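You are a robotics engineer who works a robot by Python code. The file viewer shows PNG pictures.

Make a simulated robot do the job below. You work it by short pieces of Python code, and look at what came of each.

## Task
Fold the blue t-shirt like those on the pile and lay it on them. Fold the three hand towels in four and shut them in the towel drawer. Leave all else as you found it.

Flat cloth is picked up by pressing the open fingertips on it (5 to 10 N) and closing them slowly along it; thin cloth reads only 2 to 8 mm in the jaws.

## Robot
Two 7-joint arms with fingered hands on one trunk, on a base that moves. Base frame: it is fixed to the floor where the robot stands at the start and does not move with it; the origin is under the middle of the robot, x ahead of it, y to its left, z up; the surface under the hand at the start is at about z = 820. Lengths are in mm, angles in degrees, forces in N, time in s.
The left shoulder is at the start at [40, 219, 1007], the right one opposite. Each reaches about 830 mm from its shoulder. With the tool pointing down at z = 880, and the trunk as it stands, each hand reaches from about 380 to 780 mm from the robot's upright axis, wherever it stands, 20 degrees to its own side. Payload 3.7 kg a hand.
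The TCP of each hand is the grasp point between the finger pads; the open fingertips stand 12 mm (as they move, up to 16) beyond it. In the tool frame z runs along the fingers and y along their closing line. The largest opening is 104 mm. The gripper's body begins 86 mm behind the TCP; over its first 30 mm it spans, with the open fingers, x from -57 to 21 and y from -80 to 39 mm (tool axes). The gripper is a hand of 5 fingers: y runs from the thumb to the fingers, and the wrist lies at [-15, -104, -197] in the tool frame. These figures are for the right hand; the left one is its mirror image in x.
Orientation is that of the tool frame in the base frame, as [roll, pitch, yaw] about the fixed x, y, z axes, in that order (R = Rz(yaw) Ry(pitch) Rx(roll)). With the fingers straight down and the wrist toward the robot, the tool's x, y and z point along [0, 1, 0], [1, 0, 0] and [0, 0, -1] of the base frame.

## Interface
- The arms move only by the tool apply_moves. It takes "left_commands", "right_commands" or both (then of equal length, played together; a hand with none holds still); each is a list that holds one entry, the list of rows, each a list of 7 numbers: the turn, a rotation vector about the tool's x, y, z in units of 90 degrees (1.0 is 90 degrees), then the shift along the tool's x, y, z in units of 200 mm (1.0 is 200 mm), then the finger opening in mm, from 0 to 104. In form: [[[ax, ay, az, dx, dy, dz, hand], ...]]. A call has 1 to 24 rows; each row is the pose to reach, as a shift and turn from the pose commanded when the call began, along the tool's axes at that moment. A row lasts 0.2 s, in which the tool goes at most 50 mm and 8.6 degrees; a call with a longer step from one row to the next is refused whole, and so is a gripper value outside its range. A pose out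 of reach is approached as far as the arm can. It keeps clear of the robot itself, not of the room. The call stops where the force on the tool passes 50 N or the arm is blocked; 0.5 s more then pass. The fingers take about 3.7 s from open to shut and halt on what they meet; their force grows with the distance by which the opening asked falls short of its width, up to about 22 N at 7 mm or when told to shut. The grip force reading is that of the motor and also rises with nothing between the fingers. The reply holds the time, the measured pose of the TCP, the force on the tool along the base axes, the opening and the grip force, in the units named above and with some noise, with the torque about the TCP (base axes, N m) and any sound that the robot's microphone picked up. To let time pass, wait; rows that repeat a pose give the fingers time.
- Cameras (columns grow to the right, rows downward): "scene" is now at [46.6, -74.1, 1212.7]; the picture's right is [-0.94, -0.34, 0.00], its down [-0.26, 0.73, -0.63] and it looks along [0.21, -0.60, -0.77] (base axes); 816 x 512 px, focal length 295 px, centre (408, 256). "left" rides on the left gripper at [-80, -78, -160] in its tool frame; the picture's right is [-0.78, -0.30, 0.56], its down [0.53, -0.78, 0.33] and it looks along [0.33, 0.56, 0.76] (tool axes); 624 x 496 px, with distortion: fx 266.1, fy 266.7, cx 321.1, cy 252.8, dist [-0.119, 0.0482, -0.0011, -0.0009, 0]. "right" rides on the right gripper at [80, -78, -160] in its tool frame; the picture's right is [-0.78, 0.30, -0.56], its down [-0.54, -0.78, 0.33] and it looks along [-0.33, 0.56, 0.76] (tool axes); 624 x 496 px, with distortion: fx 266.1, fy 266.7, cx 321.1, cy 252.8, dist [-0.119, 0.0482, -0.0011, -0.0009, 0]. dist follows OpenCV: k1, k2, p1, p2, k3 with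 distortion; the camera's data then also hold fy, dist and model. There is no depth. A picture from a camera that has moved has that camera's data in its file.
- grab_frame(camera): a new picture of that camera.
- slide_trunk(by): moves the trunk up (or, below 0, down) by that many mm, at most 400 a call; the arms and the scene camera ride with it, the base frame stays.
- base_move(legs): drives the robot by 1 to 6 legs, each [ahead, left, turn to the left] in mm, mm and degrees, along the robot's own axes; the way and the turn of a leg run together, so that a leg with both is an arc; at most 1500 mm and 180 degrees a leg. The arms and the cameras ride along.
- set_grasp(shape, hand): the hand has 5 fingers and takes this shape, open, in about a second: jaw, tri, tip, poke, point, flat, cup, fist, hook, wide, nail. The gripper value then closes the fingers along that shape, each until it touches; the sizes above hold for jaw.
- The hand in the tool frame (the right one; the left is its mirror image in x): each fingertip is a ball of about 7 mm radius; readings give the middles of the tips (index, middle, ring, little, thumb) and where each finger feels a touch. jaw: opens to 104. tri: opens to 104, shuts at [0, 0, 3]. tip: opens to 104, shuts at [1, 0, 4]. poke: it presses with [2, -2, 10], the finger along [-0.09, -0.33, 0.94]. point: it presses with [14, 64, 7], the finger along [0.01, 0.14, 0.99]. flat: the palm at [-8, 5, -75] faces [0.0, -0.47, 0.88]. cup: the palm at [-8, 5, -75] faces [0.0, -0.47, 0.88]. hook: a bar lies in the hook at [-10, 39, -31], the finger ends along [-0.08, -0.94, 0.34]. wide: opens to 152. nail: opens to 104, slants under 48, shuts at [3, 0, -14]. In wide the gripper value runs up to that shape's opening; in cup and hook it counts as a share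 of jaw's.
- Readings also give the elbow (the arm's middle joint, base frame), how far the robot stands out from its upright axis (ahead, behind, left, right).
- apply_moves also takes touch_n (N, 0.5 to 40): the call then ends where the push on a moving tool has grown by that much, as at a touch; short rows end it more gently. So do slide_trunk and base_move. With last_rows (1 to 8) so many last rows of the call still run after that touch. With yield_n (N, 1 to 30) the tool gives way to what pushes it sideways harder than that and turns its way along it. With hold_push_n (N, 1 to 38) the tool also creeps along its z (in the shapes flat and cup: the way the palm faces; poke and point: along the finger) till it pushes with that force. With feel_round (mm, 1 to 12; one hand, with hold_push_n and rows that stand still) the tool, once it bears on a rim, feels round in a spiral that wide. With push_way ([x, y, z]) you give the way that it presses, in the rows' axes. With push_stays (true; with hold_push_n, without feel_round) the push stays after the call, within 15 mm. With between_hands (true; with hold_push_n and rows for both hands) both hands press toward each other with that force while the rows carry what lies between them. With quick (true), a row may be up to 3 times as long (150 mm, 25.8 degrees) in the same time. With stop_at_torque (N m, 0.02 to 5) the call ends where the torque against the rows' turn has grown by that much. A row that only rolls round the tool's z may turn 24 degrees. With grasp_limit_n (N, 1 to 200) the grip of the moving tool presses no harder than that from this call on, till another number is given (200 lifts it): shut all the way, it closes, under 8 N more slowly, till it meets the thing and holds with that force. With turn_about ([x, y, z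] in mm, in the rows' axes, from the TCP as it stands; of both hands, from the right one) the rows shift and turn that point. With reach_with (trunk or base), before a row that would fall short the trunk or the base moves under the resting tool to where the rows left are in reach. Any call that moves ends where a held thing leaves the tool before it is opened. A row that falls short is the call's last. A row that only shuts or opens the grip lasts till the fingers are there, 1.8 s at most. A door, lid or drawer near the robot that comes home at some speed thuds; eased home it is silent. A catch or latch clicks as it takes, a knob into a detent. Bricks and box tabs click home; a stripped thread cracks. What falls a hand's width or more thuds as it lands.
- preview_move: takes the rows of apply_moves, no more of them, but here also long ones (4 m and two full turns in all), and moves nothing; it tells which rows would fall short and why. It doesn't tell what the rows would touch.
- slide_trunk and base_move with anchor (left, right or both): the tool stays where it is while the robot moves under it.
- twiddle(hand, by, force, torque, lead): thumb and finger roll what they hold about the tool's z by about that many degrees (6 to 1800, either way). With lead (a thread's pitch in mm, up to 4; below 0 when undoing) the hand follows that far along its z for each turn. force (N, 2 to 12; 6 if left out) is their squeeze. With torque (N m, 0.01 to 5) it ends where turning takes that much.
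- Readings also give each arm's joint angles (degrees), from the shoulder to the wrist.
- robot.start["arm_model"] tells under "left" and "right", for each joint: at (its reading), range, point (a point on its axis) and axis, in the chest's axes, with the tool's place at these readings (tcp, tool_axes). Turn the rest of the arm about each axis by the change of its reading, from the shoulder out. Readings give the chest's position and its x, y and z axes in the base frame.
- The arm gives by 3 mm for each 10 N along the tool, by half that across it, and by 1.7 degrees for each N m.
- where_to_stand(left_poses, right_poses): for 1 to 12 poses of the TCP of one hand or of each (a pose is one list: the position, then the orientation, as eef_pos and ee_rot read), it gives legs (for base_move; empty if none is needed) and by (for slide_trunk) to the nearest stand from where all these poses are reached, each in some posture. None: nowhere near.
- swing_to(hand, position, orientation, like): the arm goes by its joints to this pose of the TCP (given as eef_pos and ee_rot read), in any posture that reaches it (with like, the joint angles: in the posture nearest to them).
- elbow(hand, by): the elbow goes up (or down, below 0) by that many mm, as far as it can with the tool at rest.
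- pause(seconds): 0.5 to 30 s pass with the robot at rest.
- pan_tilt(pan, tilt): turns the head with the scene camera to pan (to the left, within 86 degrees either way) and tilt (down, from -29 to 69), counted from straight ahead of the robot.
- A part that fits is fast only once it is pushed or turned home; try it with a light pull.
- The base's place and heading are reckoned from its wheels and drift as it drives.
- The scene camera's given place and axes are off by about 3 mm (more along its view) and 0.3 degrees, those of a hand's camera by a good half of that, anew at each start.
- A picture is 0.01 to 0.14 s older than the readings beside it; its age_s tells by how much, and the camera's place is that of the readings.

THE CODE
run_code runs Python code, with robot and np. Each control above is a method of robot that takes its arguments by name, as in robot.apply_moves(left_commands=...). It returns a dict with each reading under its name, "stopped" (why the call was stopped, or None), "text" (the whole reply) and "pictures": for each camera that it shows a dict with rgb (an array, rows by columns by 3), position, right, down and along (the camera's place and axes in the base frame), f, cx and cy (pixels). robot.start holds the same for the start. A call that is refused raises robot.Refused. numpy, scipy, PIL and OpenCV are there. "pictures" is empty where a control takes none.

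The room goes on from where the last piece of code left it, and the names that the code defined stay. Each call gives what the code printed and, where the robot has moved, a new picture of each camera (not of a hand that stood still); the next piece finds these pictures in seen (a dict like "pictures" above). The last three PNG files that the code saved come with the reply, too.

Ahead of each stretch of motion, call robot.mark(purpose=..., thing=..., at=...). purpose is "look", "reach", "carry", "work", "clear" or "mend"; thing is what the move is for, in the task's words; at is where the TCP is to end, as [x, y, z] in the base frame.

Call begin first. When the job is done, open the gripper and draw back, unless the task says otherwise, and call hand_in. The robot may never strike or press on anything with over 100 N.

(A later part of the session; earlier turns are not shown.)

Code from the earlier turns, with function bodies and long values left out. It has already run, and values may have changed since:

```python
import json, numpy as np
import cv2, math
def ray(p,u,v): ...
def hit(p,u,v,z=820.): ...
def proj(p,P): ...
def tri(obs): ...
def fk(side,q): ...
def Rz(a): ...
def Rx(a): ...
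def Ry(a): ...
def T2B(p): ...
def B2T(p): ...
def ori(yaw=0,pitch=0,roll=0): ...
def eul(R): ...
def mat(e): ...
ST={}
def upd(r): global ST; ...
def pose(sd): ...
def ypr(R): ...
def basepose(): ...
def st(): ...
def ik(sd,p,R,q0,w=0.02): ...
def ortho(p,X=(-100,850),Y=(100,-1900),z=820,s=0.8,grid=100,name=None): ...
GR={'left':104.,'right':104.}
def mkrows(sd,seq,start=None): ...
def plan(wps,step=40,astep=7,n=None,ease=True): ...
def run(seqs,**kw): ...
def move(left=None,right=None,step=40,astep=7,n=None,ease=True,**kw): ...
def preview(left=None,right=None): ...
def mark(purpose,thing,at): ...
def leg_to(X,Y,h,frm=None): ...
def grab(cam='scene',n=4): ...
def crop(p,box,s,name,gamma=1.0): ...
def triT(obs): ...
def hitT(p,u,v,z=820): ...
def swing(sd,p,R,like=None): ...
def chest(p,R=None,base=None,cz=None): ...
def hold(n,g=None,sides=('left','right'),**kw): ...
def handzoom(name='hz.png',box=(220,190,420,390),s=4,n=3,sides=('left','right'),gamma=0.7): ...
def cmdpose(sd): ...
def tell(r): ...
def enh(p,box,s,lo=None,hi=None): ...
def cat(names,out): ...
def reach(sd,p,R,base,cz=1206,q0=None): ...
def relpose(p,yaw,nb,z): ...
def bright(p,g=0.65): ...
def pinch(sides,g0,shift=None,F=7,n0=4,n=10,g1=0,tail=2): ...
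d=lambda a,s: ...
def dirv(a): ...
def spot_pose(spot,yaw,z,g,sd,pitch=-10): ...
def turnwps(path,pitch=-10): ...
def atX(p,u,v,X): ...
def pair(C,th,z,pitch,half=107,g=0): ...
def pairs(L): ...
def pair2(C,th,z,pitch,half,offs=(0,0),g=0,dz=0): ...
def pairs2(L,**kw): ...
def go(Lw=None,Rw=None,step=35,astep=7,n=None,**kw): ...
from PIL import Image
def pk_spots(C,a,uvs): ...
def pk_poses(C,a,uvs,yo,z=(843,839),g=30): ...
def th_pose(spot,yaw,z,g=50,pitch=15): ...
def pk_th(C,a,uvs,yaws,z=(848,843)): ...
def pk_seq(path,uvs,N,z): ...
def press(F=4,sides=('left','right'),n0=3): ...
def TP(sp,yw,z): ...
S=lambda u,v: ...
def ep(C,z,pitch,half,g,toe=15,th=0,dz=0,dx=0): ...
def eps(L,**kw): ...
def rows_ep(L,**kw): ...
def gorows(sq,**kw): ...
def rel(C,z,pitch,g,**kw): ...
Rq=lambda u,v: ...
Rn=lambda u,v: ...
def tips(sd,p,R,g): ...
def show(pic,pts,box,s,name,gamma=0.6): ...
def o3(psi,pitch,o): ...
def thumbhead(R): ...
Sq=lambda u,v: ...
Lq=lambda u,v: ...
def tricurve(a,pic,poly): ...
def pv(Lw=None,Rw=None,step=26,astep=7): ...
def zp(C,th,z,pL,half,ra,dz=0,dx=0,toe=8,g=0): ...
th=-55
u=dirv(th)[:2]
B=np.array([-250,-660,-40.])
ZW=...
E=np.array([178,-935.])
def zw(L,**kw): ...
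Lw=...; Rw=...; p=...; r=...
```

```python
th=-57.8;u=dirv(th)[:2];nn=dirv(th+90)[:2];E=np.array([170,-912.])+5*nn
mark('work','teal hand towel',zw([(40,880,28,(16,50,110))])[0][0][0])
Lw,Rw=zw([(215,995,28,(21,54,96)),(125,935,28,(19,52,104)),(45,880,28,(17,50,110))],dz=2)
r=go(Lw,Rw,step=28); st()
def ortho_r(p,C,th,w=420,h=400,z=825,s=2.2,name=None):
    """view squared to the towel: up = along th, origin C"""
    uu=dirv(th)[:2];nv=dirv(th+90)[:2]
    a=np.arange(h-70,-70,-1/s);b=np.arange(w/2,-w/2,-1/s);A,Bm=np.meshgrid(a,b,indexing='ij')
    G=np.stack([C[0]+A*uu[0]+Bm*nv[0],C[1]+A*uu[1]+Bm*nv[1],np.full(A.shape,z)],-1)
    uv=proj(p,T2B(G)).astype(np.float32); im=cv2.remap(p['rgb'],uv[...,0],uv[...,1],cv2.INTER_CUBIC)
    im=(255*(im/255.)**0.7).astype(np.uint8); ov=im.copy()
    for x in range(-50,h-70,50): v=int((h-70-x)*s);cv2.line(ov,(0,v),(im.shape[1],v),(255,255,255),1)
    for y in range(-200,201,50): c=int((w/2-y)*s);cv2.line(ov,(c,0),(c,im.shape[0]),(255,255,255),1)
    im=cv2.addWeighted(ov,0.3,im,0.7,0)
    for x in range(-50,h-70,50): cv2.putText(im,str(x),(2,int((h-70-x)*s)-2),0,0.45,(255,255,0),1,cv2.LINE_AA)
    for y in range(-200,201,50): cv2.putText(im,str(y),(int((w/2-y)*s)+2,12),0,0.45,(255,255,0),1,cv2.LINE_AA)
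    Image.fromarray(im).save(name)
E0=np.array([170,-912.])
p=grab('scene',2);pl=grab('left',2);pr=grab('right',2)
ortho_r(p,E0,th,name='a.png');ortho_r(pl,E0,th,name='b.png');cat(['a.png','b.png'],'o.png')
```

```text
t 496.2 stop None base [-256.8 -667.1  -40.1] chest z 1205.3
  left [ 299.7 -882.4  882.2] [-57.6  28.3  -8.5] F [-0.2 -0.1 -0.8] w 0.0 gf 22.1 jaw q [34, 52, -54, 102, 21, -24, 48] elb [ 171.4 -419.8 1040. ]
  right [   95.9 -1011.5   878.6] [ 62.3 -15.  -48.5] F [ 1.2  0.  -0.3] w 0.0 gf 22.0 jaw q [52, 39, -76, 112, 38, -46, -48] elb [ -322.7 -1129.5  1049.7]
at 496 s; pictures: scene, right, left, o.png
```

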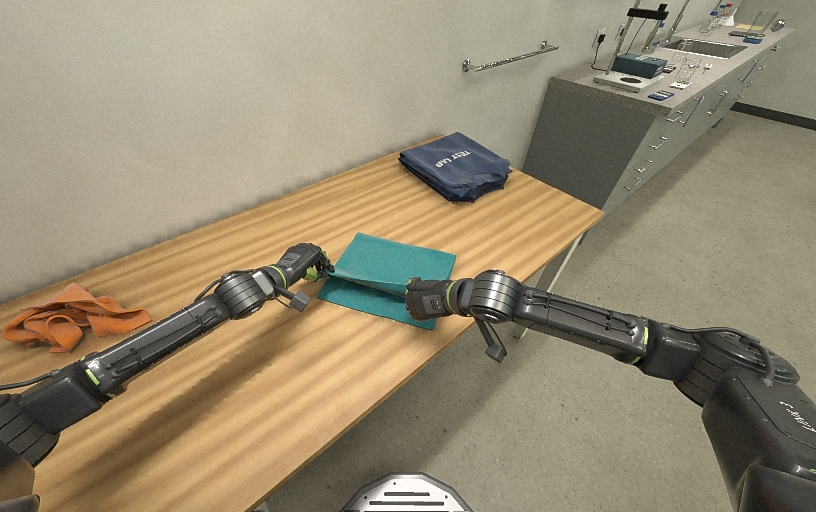

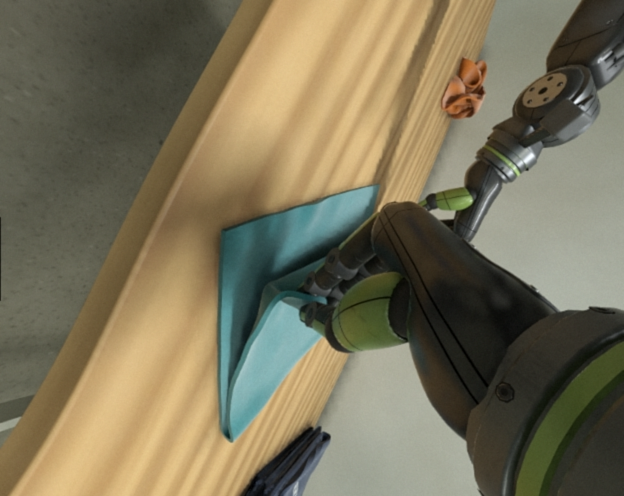

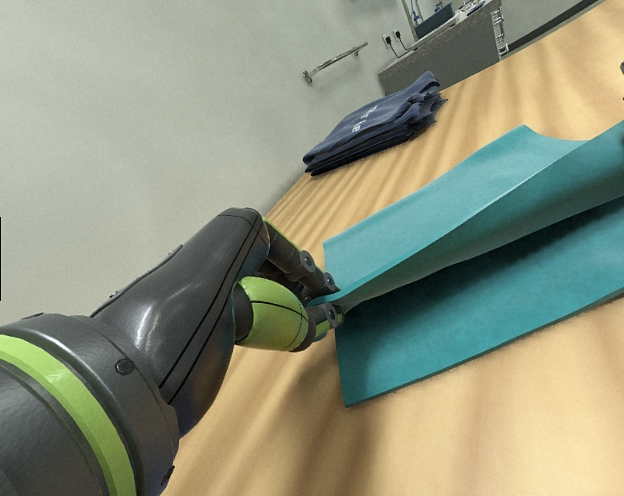

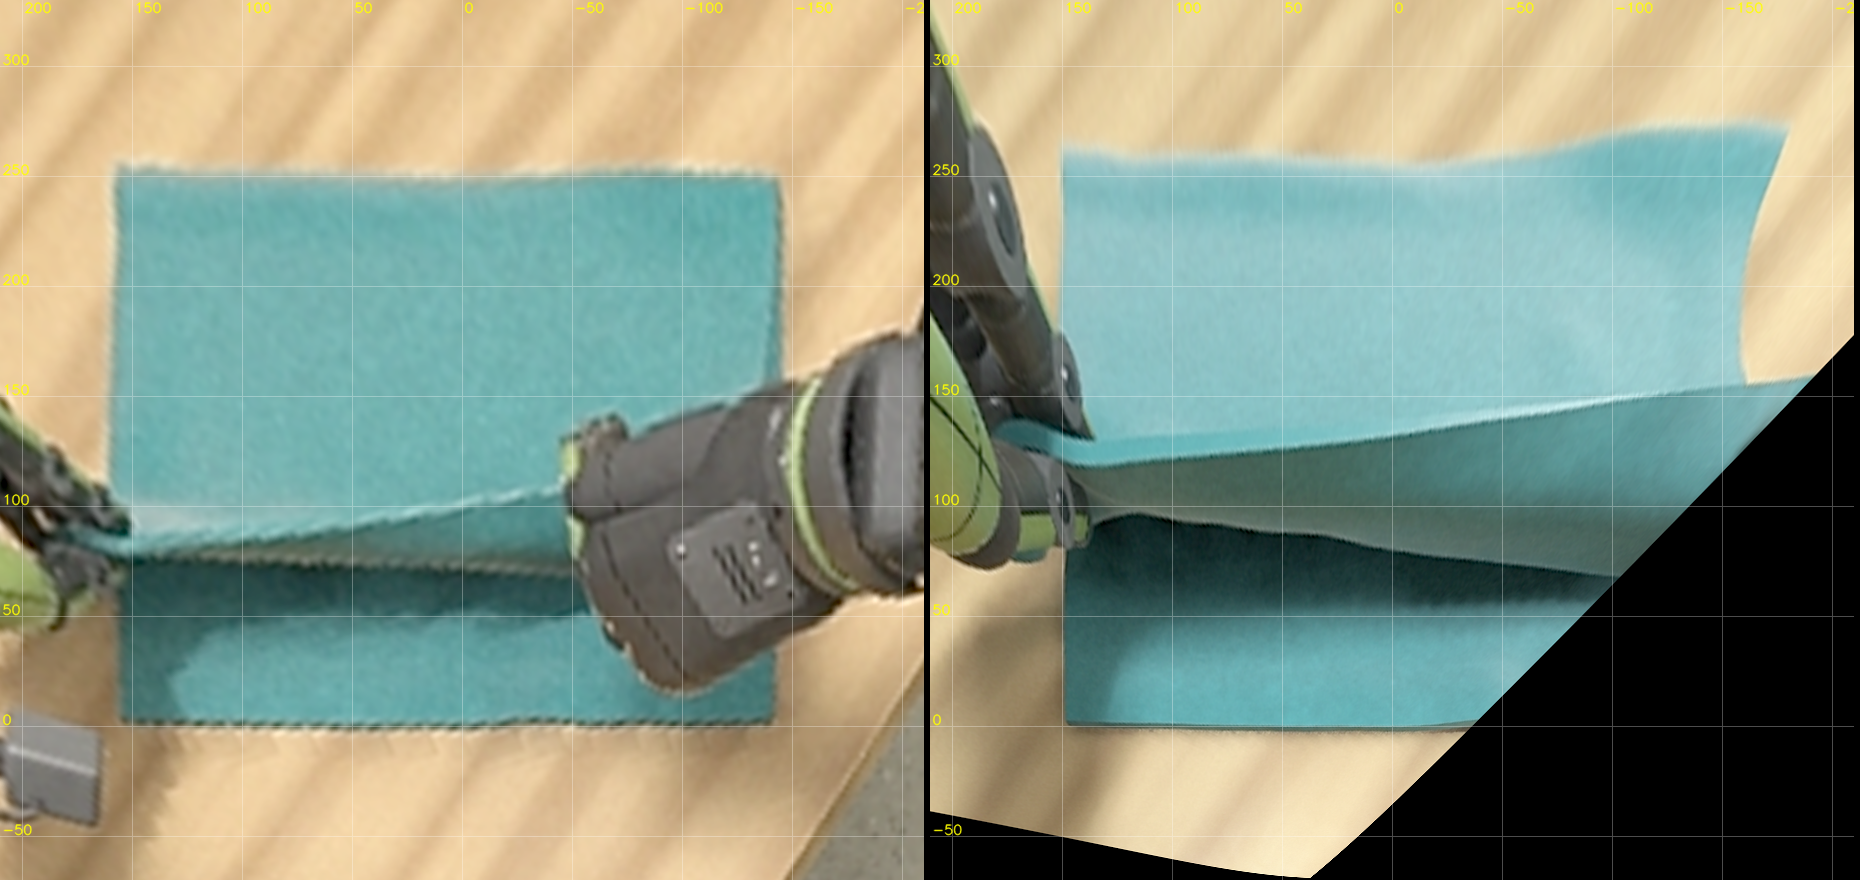

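```python
import inspect
st()
```

```text
t 496.2 stop None base [-256.8 -667.1  -40.1] chest z 1205.3
  left [ 299.7 -882.4  882.2] [-57.6  28.3  -8.5] F [-0.2 -0.1 -0.8] w 0.0 gf 22.1 jaw q [34, 52, -54, 102, 21, -24, 48] elb [ 171.4 -419.8 1040. ]
  right [   95.9 -1011.5   878.6] [ 62.3 -15.  -48.5] F [ 1.2  0.  -0.3] w 0.0 gf 22.0 jaw q [52, 39, -76, 112, 38, -46, -48] elb [ -322.7 -1129.5  1049.7]
at 496 s; pictures: none, as the robot has not moved
```

```python
p=grab('scene',4)
ortho_r(p,E0,th,name='a.png')
Image.fromarray(p['rgb']).resize((1428,896),Image.BICUBIC).save('s.png')
pl=grab('left',3);pr=grab('right',3)
Image.fromarray(np.hstack([pl['rgb'],pr['rgb']])).resize((1872,744),Image.BICUBIC).save('h.png')
print(E0,E,th,u,nn)
```

```text
[ 170. -912.] [ 174.2 -909.3] -57.8 [ 0.5 -0.8] [0.8 0.5]
at 496 s; pictures: a.png, s.png, h.png
```

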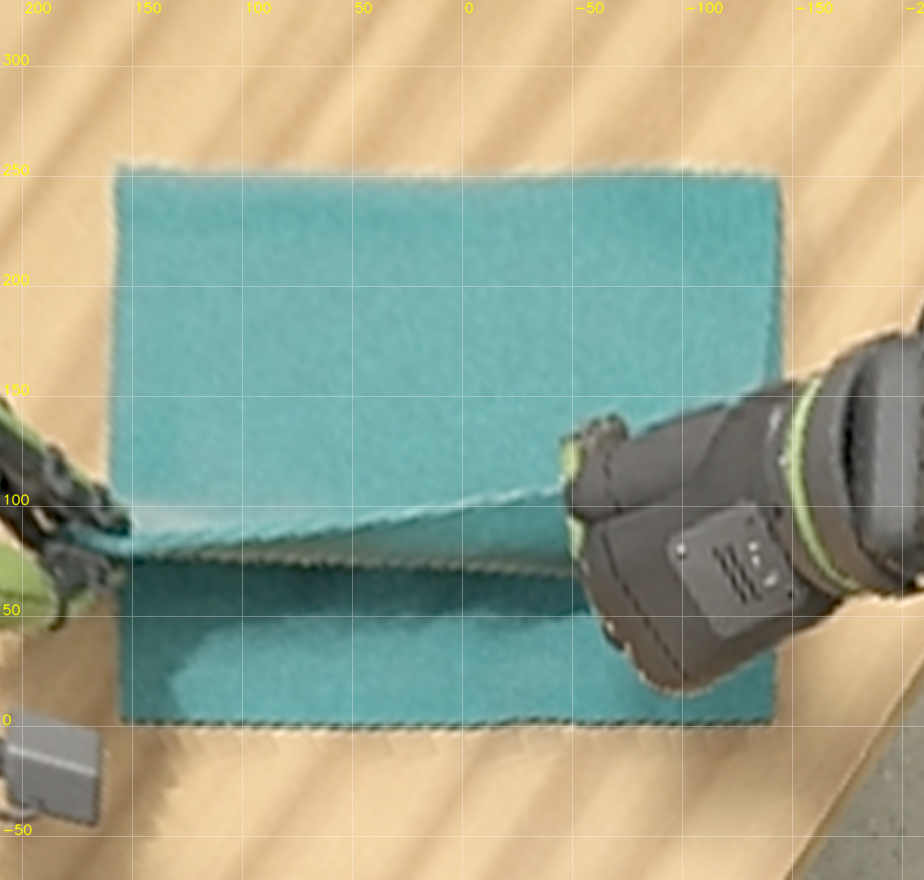

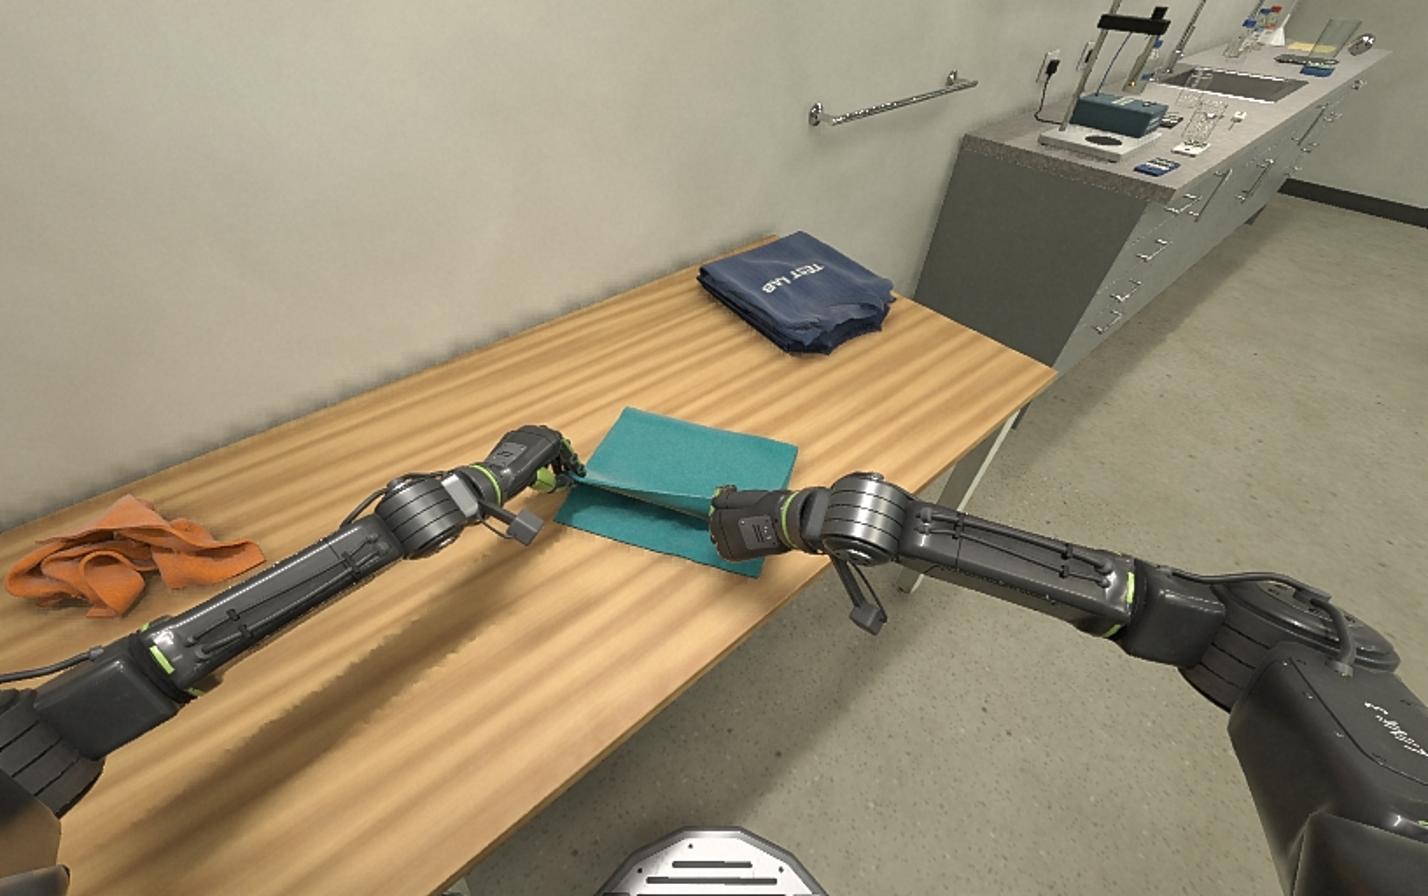

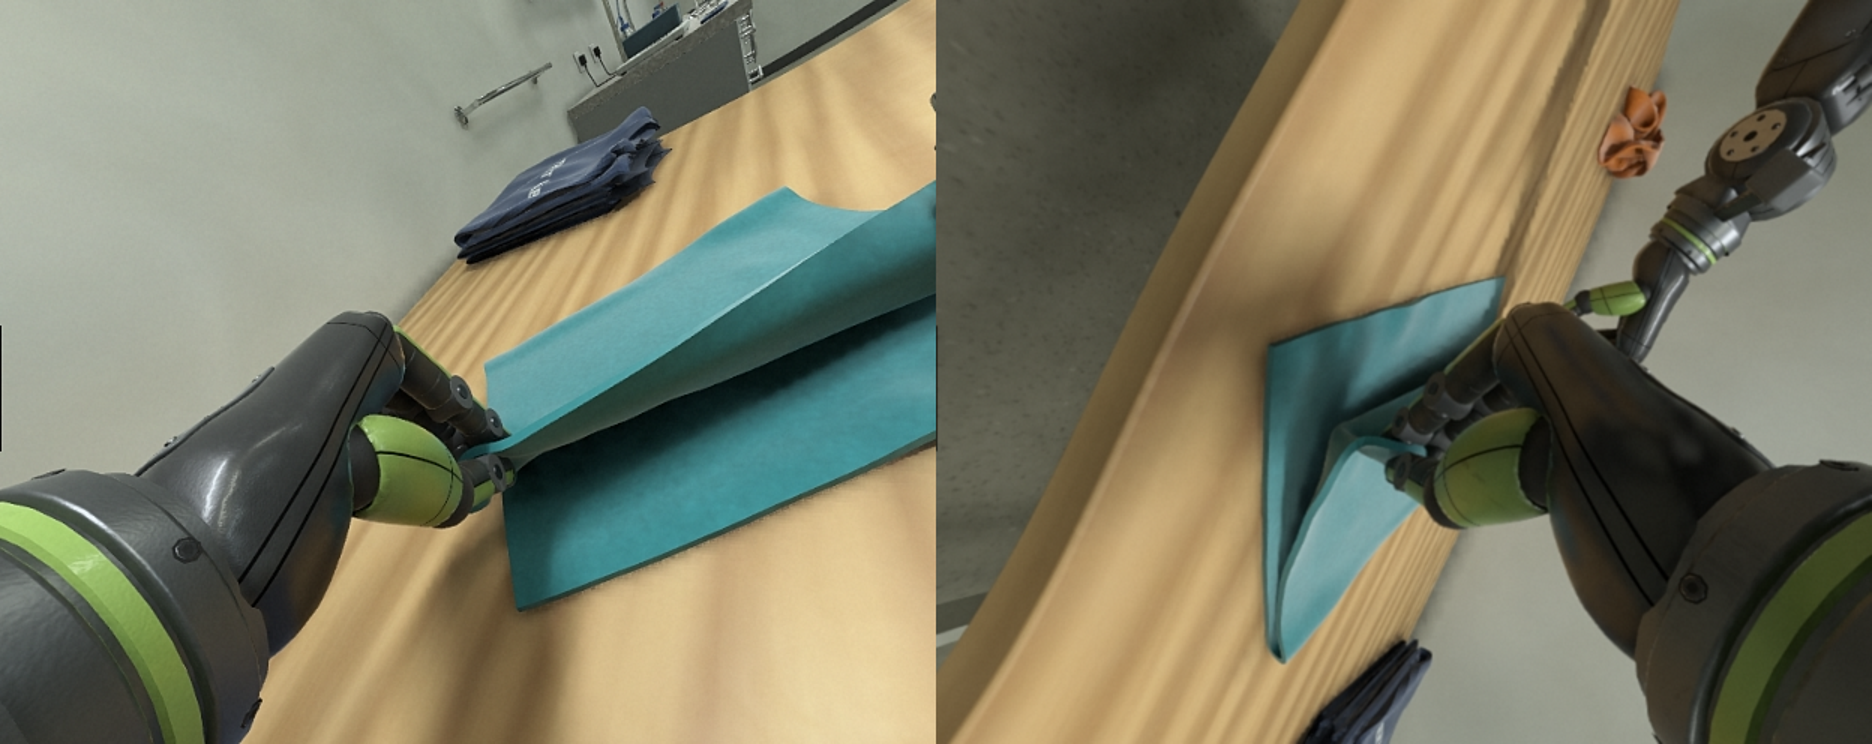

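```python
handzoom('hz.png',box=(200,170,440,410),s=4,n=3)
def sc(p): p=np.array(p); return np.array([ (p[:2]-E0)@u,(p[:2]-E0)@nn,p[2]]).round(0)
for sd in ('left','right'):
    p,R=pose(sd); print(sd,[sc(t) for t in tips(sd,p,R,0)], 'z axis',R[:,2].round(2),'y',R[:,1].round(2))
Lw,Rw=zw([(28,848,28,(16,50,112))],dz=2)
for sd,w in (('left',Lw[0]),('right',Rw[0])):
    for g in (0,30,60): print(sd,g,[sc(t) for t in tips(sd,w[0],w[1],g)])
pv(Lw,Rw)
```

```text
left [array([ 52., 119., 883.]), array([ 53., 136., 881.]), array([ 53., 153., 882.]), array([ 38., 125., 876.])] z axis [ 0.1 -0.5 -0.9] y [ 0.5 -0.7  0.5]
right [array([  41., -112.,  870.]), array([  49., -103.,  882.]), array([ 54., -95., 897.]), array([  51., -122.,  879.])] z axis [ 0.6 -0.5 -0.6] y [ 0.5  0.9 -0.3]
left 0 [array([ 36., 121., 851.]), array([ 37., 138., 848.]), array([ 37., 155., 850.]), array([ 22., 127., 844.])]
left 30 [array([ 49., 121., 858.]), array([ 50., 138., 855.]), array([ 50., 155., 857.]), array([  9., 127., 837.])]
left 60 [array([ 62., 121., 865.]), array([ 63., 138., 863.]), array([ 63., 155., 864.]), array([ -4., 127., 830.])]
right 0 [array([  25., -114.,  837.]), array([  33., -105.,  849.]), array([ 37., -96., 864.]), array([  34., -123.,  846.])]
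right 30 [array([  17., -102.,  833.]), array([ 25., -93., 845.]), array([ 30., -84., 859.]), array([  41., -136.,  851.])]
right 60 [array([ 10., -89., 829.]), array([ 18., -80., 841.]), array([ 23., -71., 855.]), array([  49., -148.,  855.])]
2 every row is in reach
at 496 s; pictures: scene, hz.png
```

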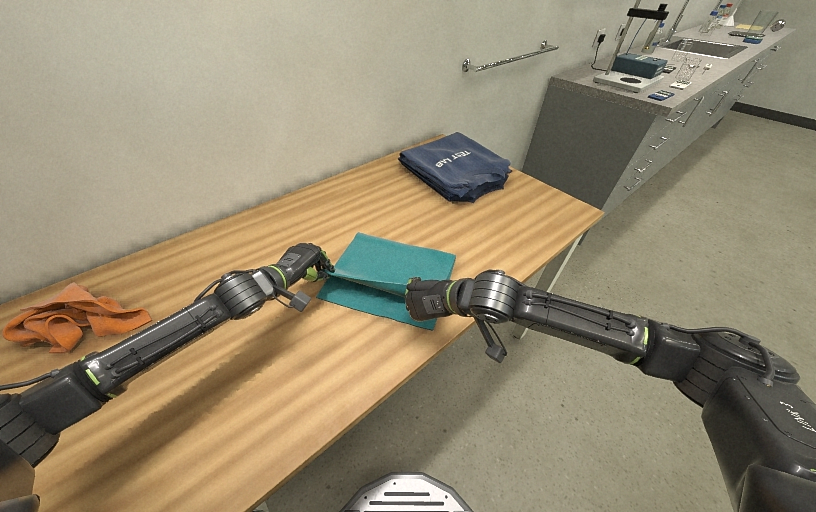

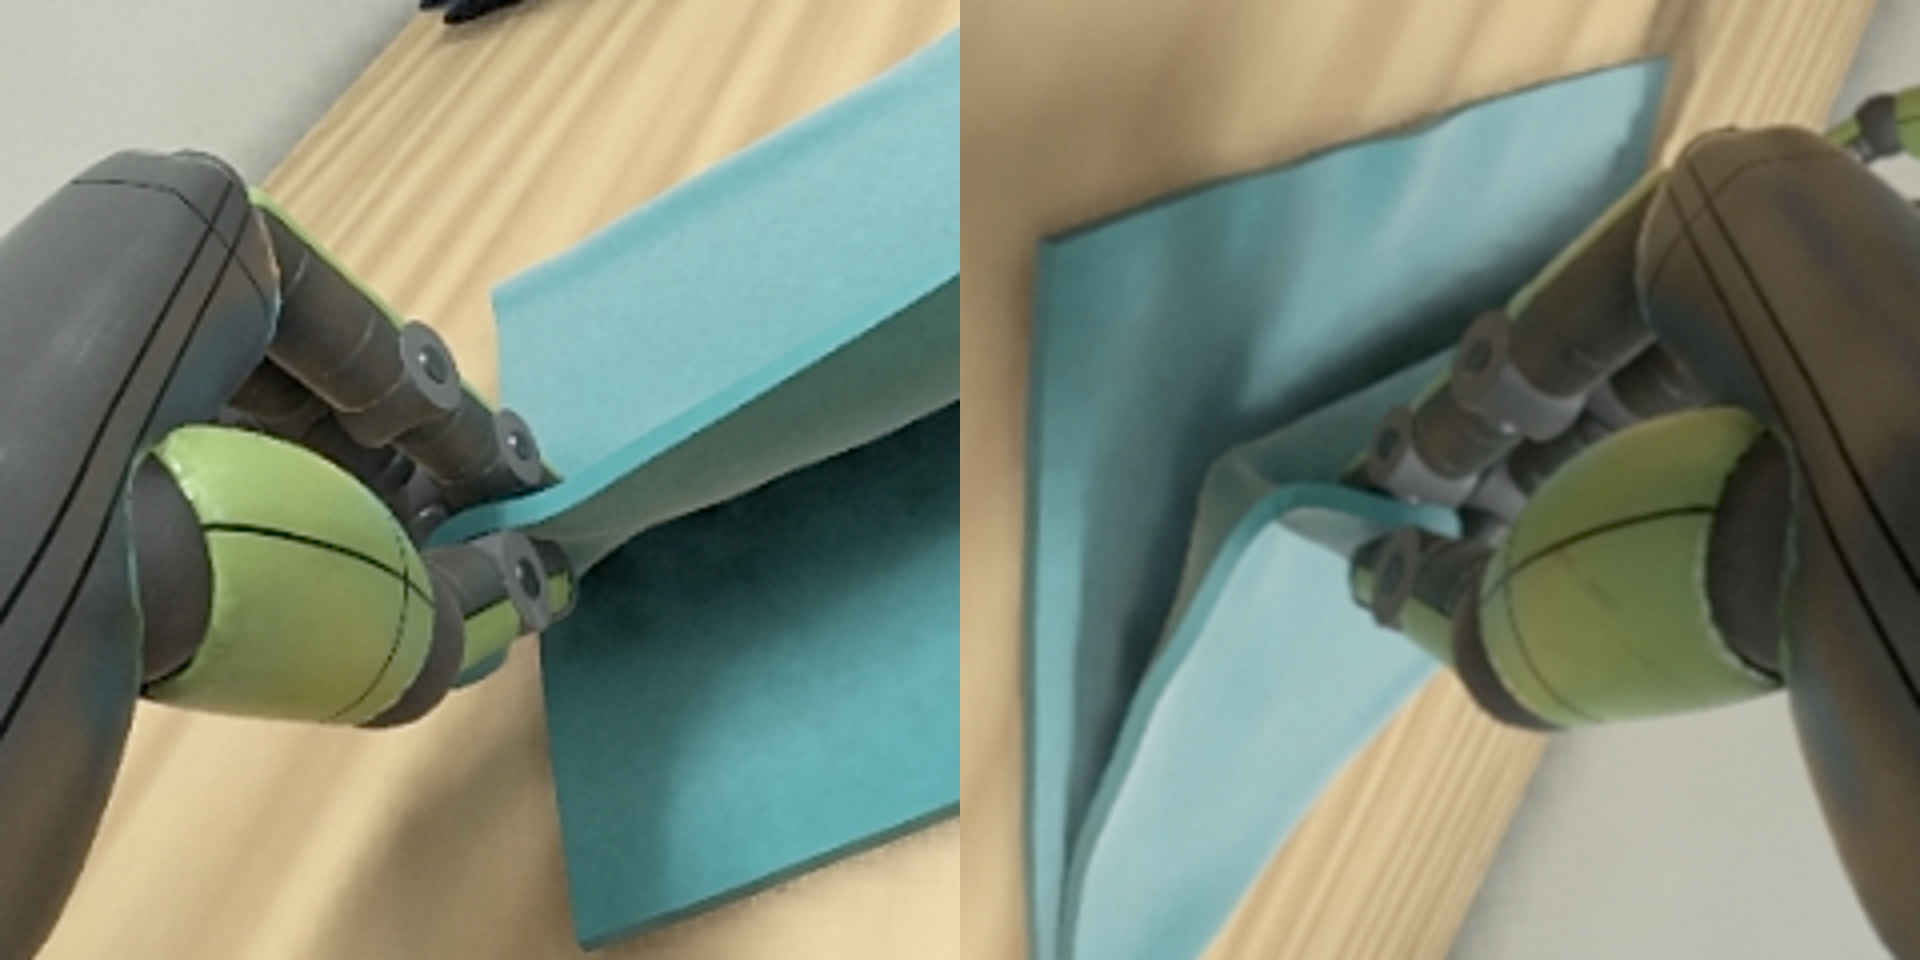

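```python
Lw,Rw=zw([(34,866,28,(16,50,111)),(26,849,28,(16,50,112))],dz=2)
mark('work','teal hand towel',Lw[-1][0])
go(Lw,Rw,step=10,astep=5)
p=grab('scene',4)
ortho_r(p,E0,th,name='a.png')
handzoom('hz.png',box=(200,170,440,410),s=4,n=3)
st()
```

```text
t 497.7 stop None base [-256.8 -667.1  -40.1] chest z 1205.3
  left [ 291.9 -866.2  851.5] [-57.9  27.9  -7.6] F [-1.2 -0.8 -0.6] w 0.0 gf 21.9 jaw q [28, 52, -51, 101, 16, -22, 49] elb [ 157.5 -408.3 1027.3]
  right [  84.4 -996.9  846.7] [ 62.7 -16.9 -47.5] F [ 1.8  0.8 -0.1] w 0.0 gf 21.8 jaw q [48, 38, -77, 112, 32, -47, -46] elb [ -324.8 -1120.5  1033.1]
at 498 s; pictures: scene, right, left, a.png, hz.png
```

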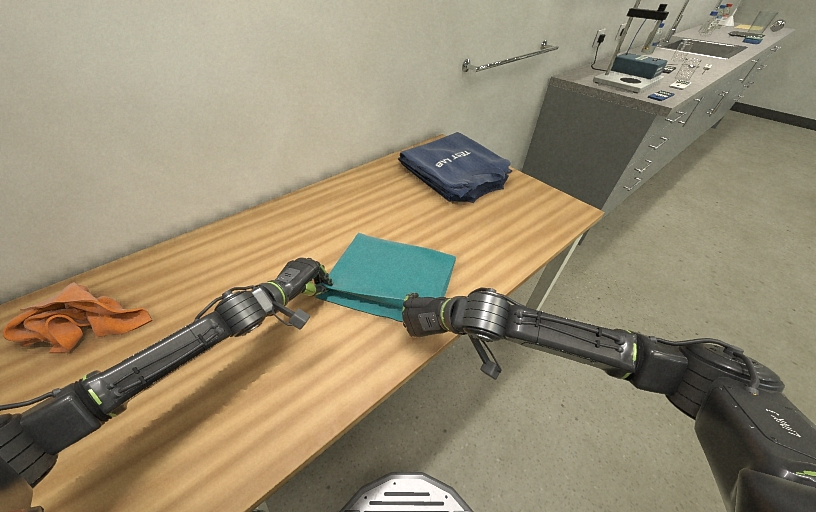

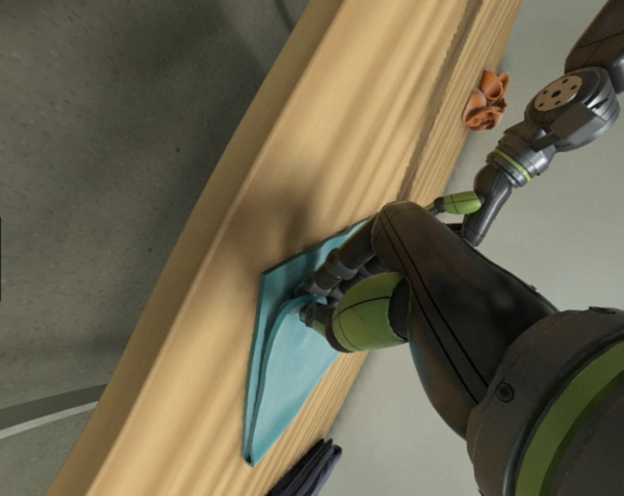

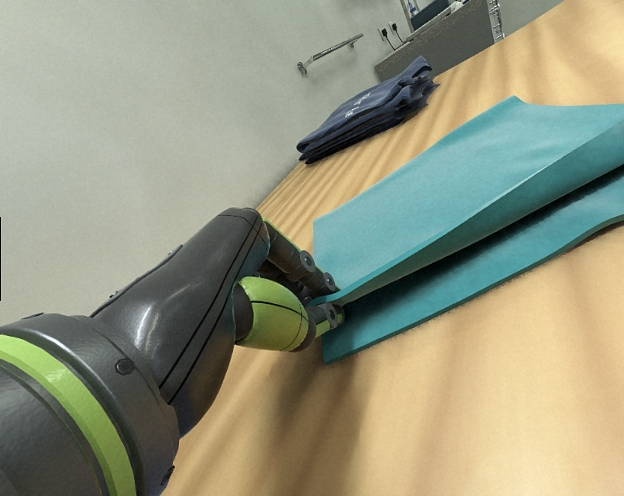

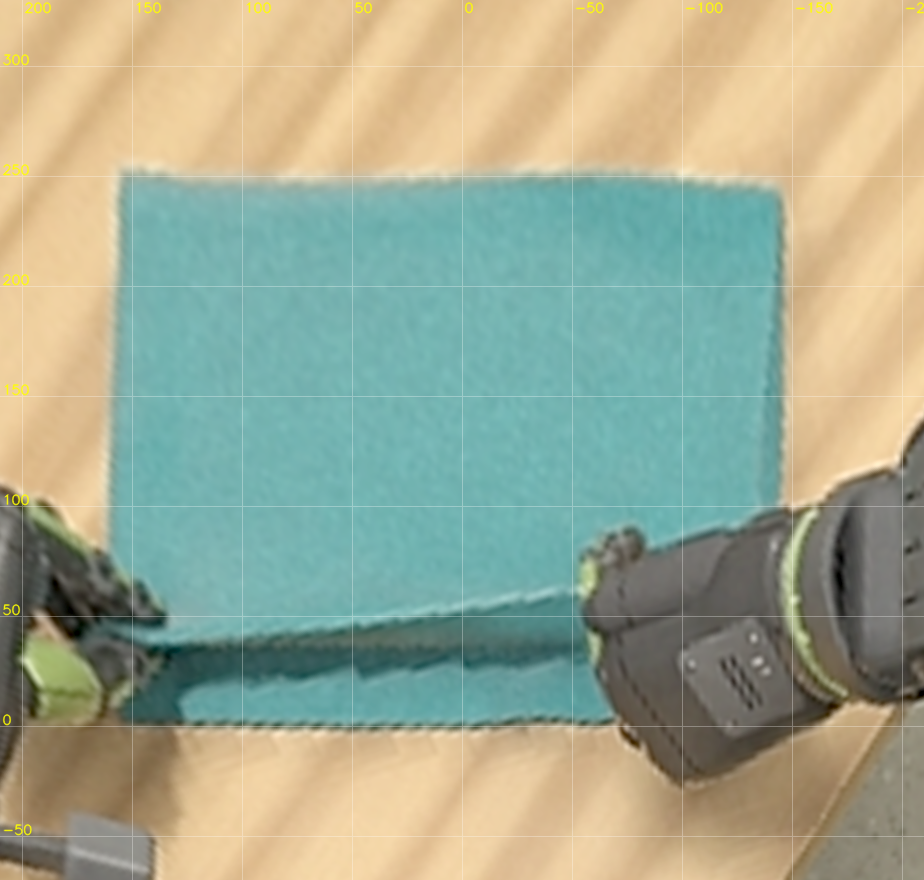

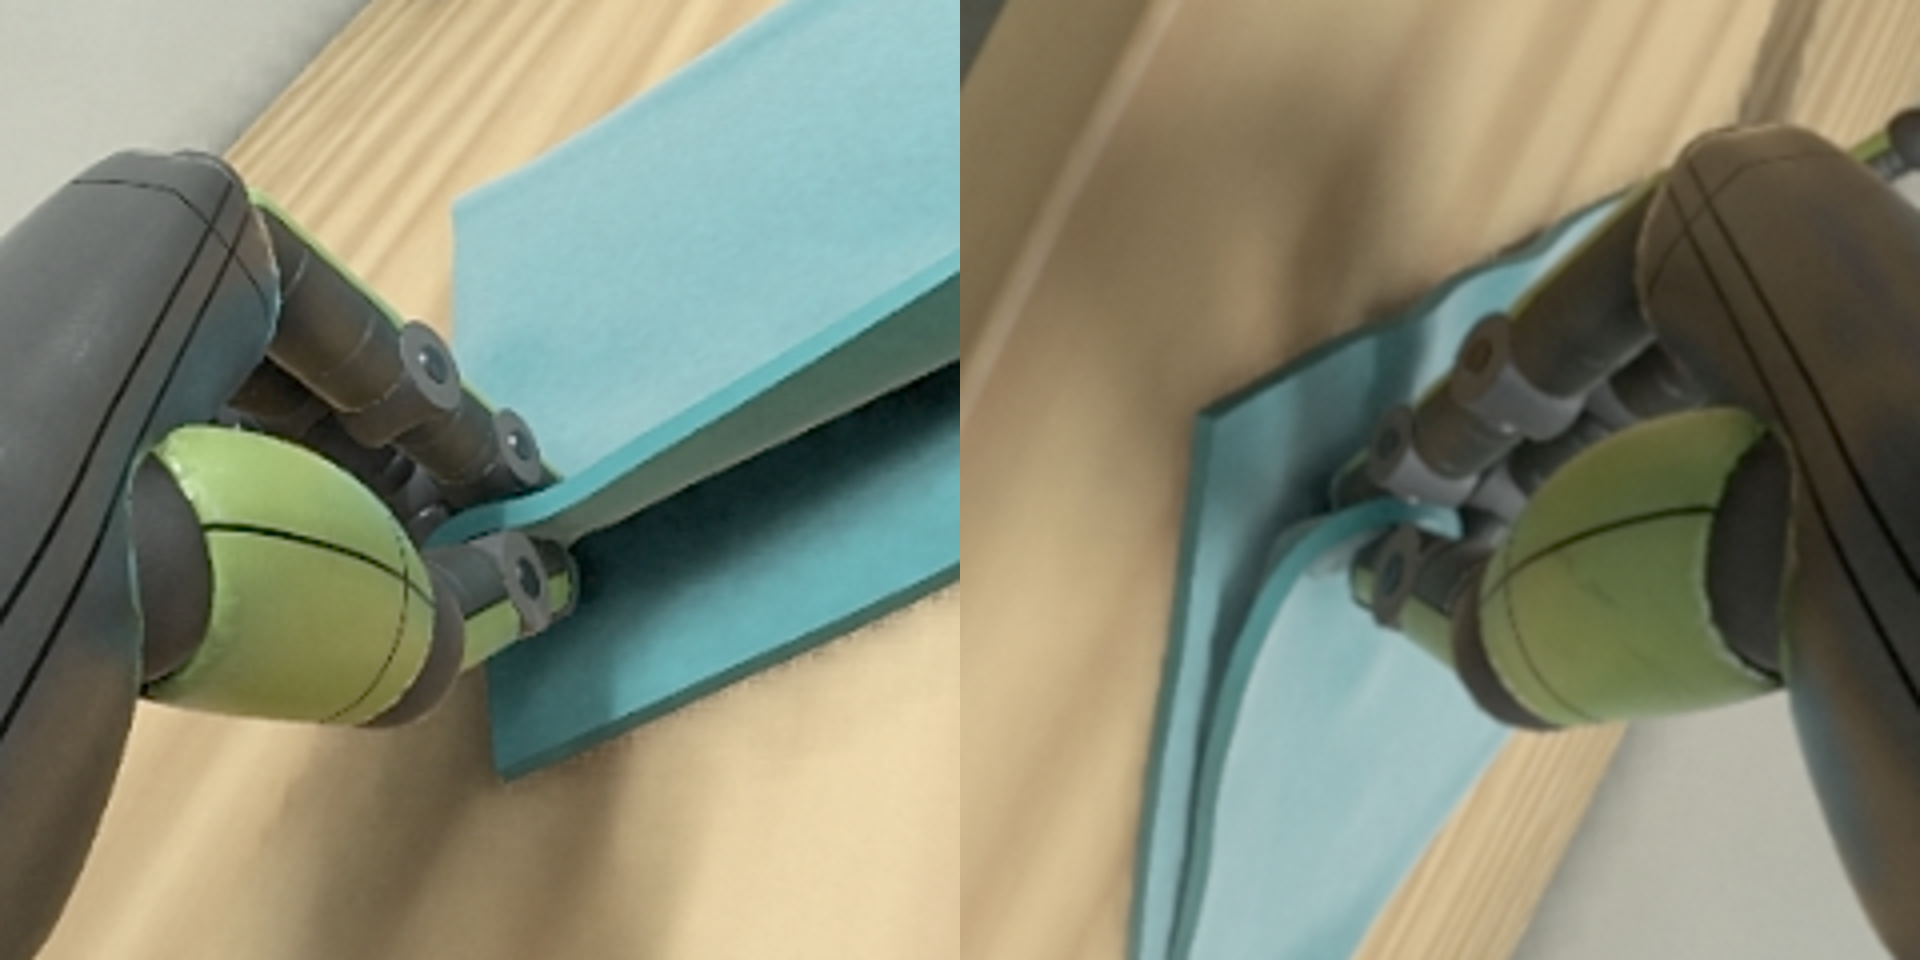

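```python
def lp(s,z,p,g): return ep(E+s*u,z,p,122.5,g,toe=8,th=th,dz=0)[0]
def rp(s,z,ra,g,b=0): return ([*(E+s*u-(122.5+b)*nn),z],o3(th+ra[0],ra[1],ra[2]),g)
Lw=[lp(16,851,21,20),lp(4,849,13,44),lp(-8,850,5,66),lp(-14,875,5,70),lp(-20,930,8,66)]
Rw=[rp(21,850,(16,50,112),20),rp(4,854,(16,50,112),28,3),rp(-20,858,(16,50,112),32,6),rp(-36,880,(16,48,108),36,8),rp(-45,930,(14,44,96),40,8)]
sq=plan({'left':Lw[:3],'right':Rw[:3]},n=13,ease=False)
mark('clear','teal hand towel',Lw[-1][0])
import copy
def seq_from(start,wps,**kw):
    # plan from given start poses
    global cmdpose
    old=cmdpose; gs=dict(GR)
    try:
        cmdpose=lambda sd:(np.array(start[sd][0],float),start[sd][1])
        for sd in start: GR[sd]=start[sd][2]
        return plan(wps,**kw)
    finally:
        cmdpose=old; GR.update(gs)
sq2=seq_from({sd:sq[sd][-1] for sd in sq},{'left':Lw[3:],'right':Rw[3:]},step=20,astep=5)
S={sd:sq[sd]+sq2[sd] for sd in sq}; print(len(S['left']))
r=robot.preview_move(**{sd+'_commands':[mkrows(sd,s)] for sd,s in S.items()}); print(r['text'][:100])
if r['text'].startswith('every row'): run(S)
p=grab('scene',4)
ortho_r(p,E0,th,name='a.png')
st()
```

```text
19
every row is in reach
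left fingertips at the last pose, as now bent (base frame): [[213.0, -1103.0, 
t 502.1 stop None base [-256.8 -667.1  -40.1] chest z 1205.6
  left [ 268.  -826.7  930.6] [-57.9   7.7  -8. ] F [ 0.6  0.5 -0.8] w 65.1 gf 0.1 jaw q [53, 62, -63, 113, 53, -48, 39] elb [ 200.7 -402.1 1114. ]
  right [  38.8 -940.6  930.3] [ 50.7  -4.  -44. ] F [ 0.2 -0.4 -0.3] w 40.0 gf 0.0 jaw q [42, 38, -67, 133, 25, -64, -23] elb [ -341.2 -1110.4  1017. ]
at 502 s; pictures: scene, right, left, a.png
```

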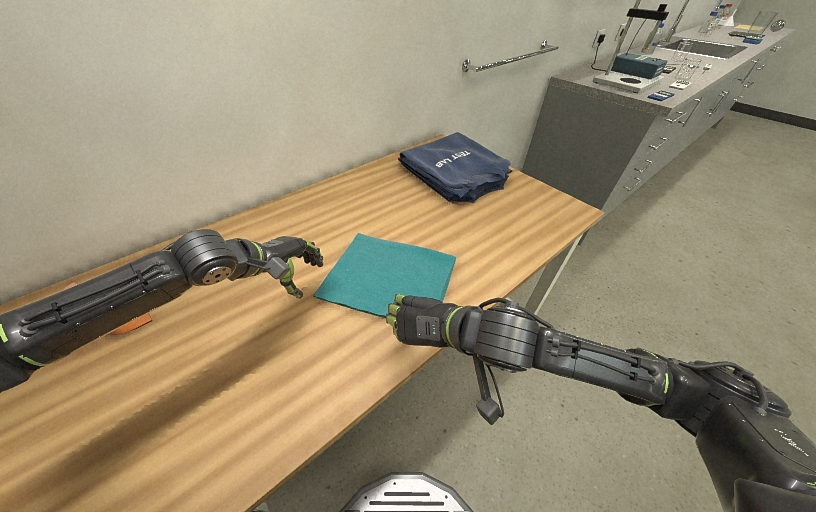

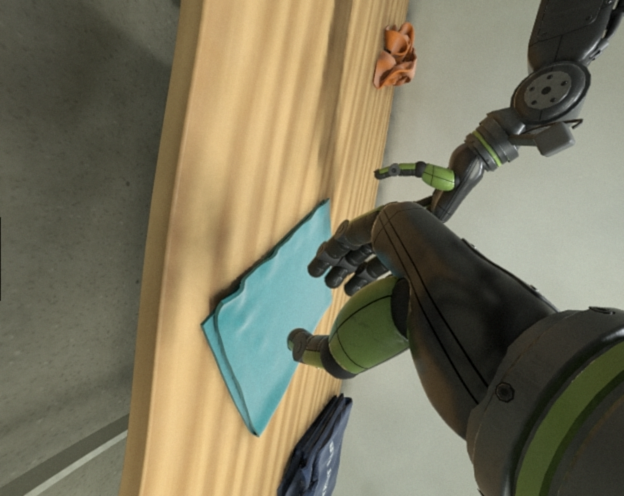

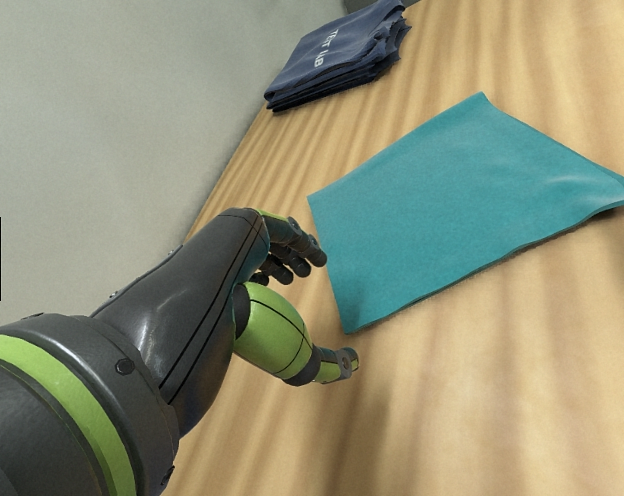

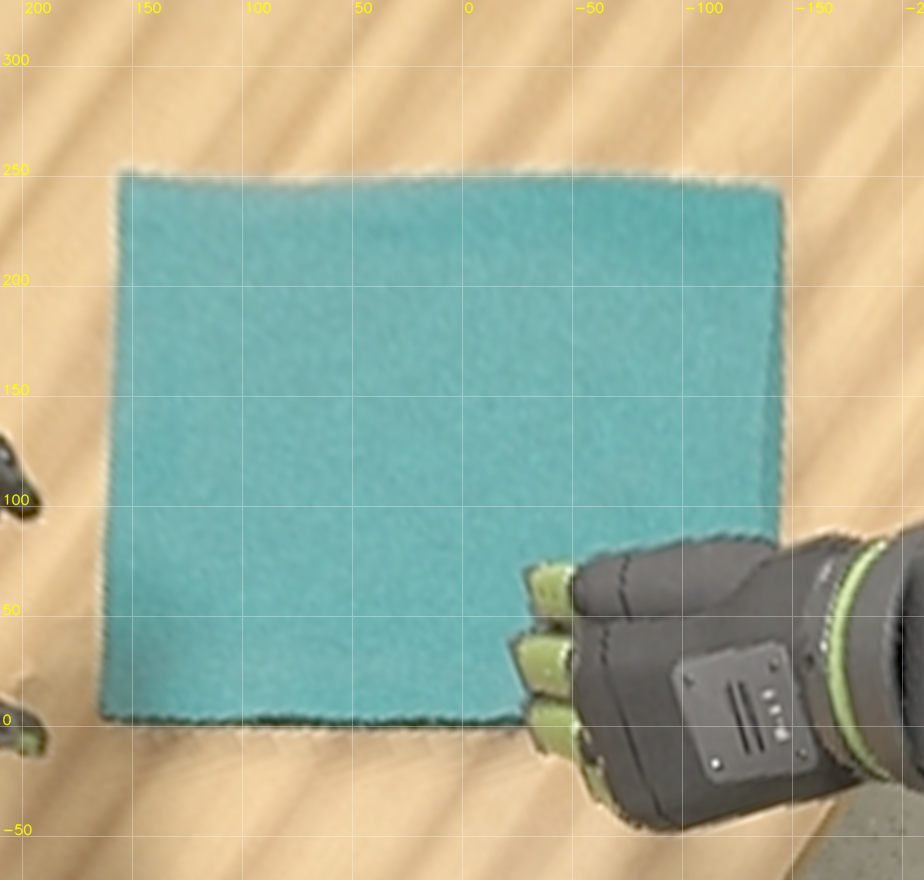

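```python
import linecache
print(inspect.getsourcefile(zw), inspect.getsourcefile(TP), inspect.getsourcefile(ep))
ks=[k for k in linecache.cache if not k.startswith('/')]
print(len(ks),ks[-5:])
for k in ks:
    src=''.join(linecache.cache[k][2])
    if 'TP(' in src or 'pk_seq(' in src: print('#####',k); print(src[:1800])
```

```text
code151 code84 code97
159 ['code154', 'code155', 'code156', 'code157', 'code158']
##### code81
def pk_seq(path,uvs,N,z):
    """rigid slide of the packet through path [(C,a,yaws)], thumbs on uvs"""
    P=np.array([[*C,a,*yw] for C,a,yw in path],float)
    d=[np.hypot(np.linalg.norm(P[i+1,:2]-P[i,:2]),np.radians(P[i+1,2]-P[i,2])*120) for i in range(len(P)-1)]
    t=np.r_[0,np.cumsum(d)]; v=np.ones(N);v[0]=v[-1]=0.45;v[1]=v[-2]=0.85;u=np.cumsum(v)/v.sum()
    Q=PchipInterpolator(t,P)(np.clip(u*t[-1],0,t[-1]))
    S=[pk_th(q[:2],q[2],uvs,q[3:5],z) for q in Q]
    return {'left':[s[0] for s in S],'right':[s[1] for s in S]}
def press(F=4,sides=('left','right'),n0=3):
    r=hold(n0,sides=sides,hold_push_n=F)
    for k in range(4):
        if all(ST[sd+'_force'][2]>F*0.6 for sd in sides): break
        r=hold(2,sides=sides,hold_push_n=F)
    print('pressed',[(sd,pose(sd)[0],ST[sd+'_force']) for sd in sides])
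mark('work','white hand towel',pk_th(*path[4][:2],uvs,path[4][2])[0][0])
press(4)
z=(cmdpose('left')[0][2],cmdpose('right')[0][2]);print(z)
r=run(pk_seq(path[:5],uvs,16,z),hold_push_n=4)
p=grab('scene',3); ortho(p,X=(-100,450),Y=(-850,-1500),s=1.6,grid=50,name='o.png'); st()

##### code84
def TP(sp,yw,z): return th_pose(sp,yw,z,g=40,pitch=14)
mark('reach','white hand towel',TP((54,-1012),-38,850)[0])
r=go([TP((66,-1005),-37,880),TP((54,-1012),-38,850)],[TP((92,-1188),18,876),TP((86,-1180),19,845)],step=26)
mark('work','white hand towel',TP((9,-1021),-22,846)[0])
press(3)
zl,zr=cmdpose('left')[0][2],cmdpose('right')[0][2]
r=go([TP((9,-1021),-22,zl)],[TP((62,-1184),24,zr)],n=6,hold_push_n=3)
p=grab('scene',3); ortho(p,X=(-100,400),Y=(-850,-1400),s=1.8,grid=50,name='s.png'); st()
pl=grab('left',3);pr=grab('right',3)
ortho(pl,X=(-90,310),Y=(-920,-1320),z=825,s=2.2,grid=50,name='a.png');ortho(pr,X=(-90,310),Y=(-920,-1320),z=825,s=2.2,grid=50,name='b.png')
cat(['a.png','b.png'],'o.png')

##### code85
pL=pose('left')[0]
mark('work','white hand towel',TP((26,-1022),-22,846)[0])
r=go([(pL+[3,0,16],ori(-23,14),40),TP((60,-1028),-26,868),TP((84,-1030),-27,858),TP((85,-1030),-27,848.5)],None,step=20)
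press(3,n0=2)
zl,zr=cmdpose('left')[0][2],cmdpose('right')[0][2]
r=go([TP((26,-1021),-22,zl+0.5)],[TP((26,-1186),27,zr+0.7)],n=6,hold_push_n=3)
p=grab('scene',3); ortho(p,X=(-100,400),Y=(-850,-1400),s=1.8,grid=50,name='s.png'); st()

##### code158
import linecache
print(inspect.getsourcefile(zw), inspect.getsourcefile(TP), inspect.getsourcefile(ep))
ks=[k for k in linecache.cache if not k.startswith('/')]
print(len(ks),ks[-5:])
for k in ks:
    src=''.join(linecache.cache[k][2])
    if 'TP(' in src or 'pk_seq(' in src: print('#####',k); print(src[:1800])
at 502 s; pictures: none, as the robot has not moved
```

```python
p=grab('scene',4);pr=grab('right',3)
ortho(p,X=(-120,450),Y=(-780,-1400),z=823,s=1.6,grid=50,name='a.png');ortho(pr,X=(-120,450),Y=(-780,-1400),z=823,s=1.6,grid=50,name='b.png')
cat(['a.png','b.png'],'o.png')
C0=E0+125*u+5*nn
uvs=[(-80,-62),(80,-62)]
def chk(C,a,yw):
    S=pk_spots(C,a,uvs); L=TP(S[0],yw[0],846);R=TP(S[1],yw[1],841)
    camL=L[0]+L[1]@np.array([-80,-78,-160.]);camR=R[0]+R[1]@np.array([80,-78,-160.])
    wL=L[0]+L[1]@np.array([15,-104,-197.]);wR=R[0]+R[1]@np.array([-15,-104,-197.]); bL=L[0]+L[1]@np.array([0,0,-110.])
    print(np.round(S),reach('left',L[0],L[1],basepose())[:2],reach('right',R[0],R[1],basepose())[:2],np.linalg.norm(camL-camR).round(),np.linalg.norm(camL-wR).round(),np.linalg.norm(bL-camR).round())
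for y0 in [(-35,20),(-30,28),(-42,14)]:
    print(y0)
    chk(C0,th,y0); chk((84,-1170),-90,(y0[0]-32,y0[1]-32))
```

```text
(-35, 20)
[[  146.  -980.]
 [  231. -1116.]] ([32, 9, -52, 94, -12, -79, 58], np.float64(0.0)) ([65, -6, -14, 12, 61, -52, -75], np.float64(2.0)) 120.0 201.0 97.0
[[   22. -1090.]
 [   22. -1250.]] ([37, -5, -59, 80, -1, -61, 39], np.float64(0.0)) ([34, 37, -31, 76, 60, -44, -19], np.float64(0.1)) 120.0 201.0 97.0
(-30, 28)
[[  146.  -980.]
 [  231. -1116.]] ([33, 7, -53, 93, -15, -83, 62], np.float64(0.0)) ([67, -6, -11, 8, 61, -57, -83], np.float64(13.4)) 118.0 208.0 113.0
[[   22. -1090.]
 [   22. -1250.]] ([37, -6, -60, 79, -5, -65, 45], np.float64(0.0)) ([34, 33, -25, 72, 68, -51, -36], np.float64(0.1)) 118.0 208.0 113.0
(-42, 14)
[[  146.  -980.]
 [  231. -1116.]] ([31, 11, -51, 96, -8, -74, 52], np.float64(0.0)) ([59, -3, -24, 27, 61, -50, -59], np.float64(0.4)) 127.0 201.0 85.0
[[   22. -1090.]
 [   22. -1250.]] ([38, -3, -59, 80, 6, -57, 31], np.float64(0.0)) ([35, 39, -35, 79, 52, -42, -5], np.float64(0.0)) 126.0 201.0 85.0
at 502 s; pictures: o.png
```

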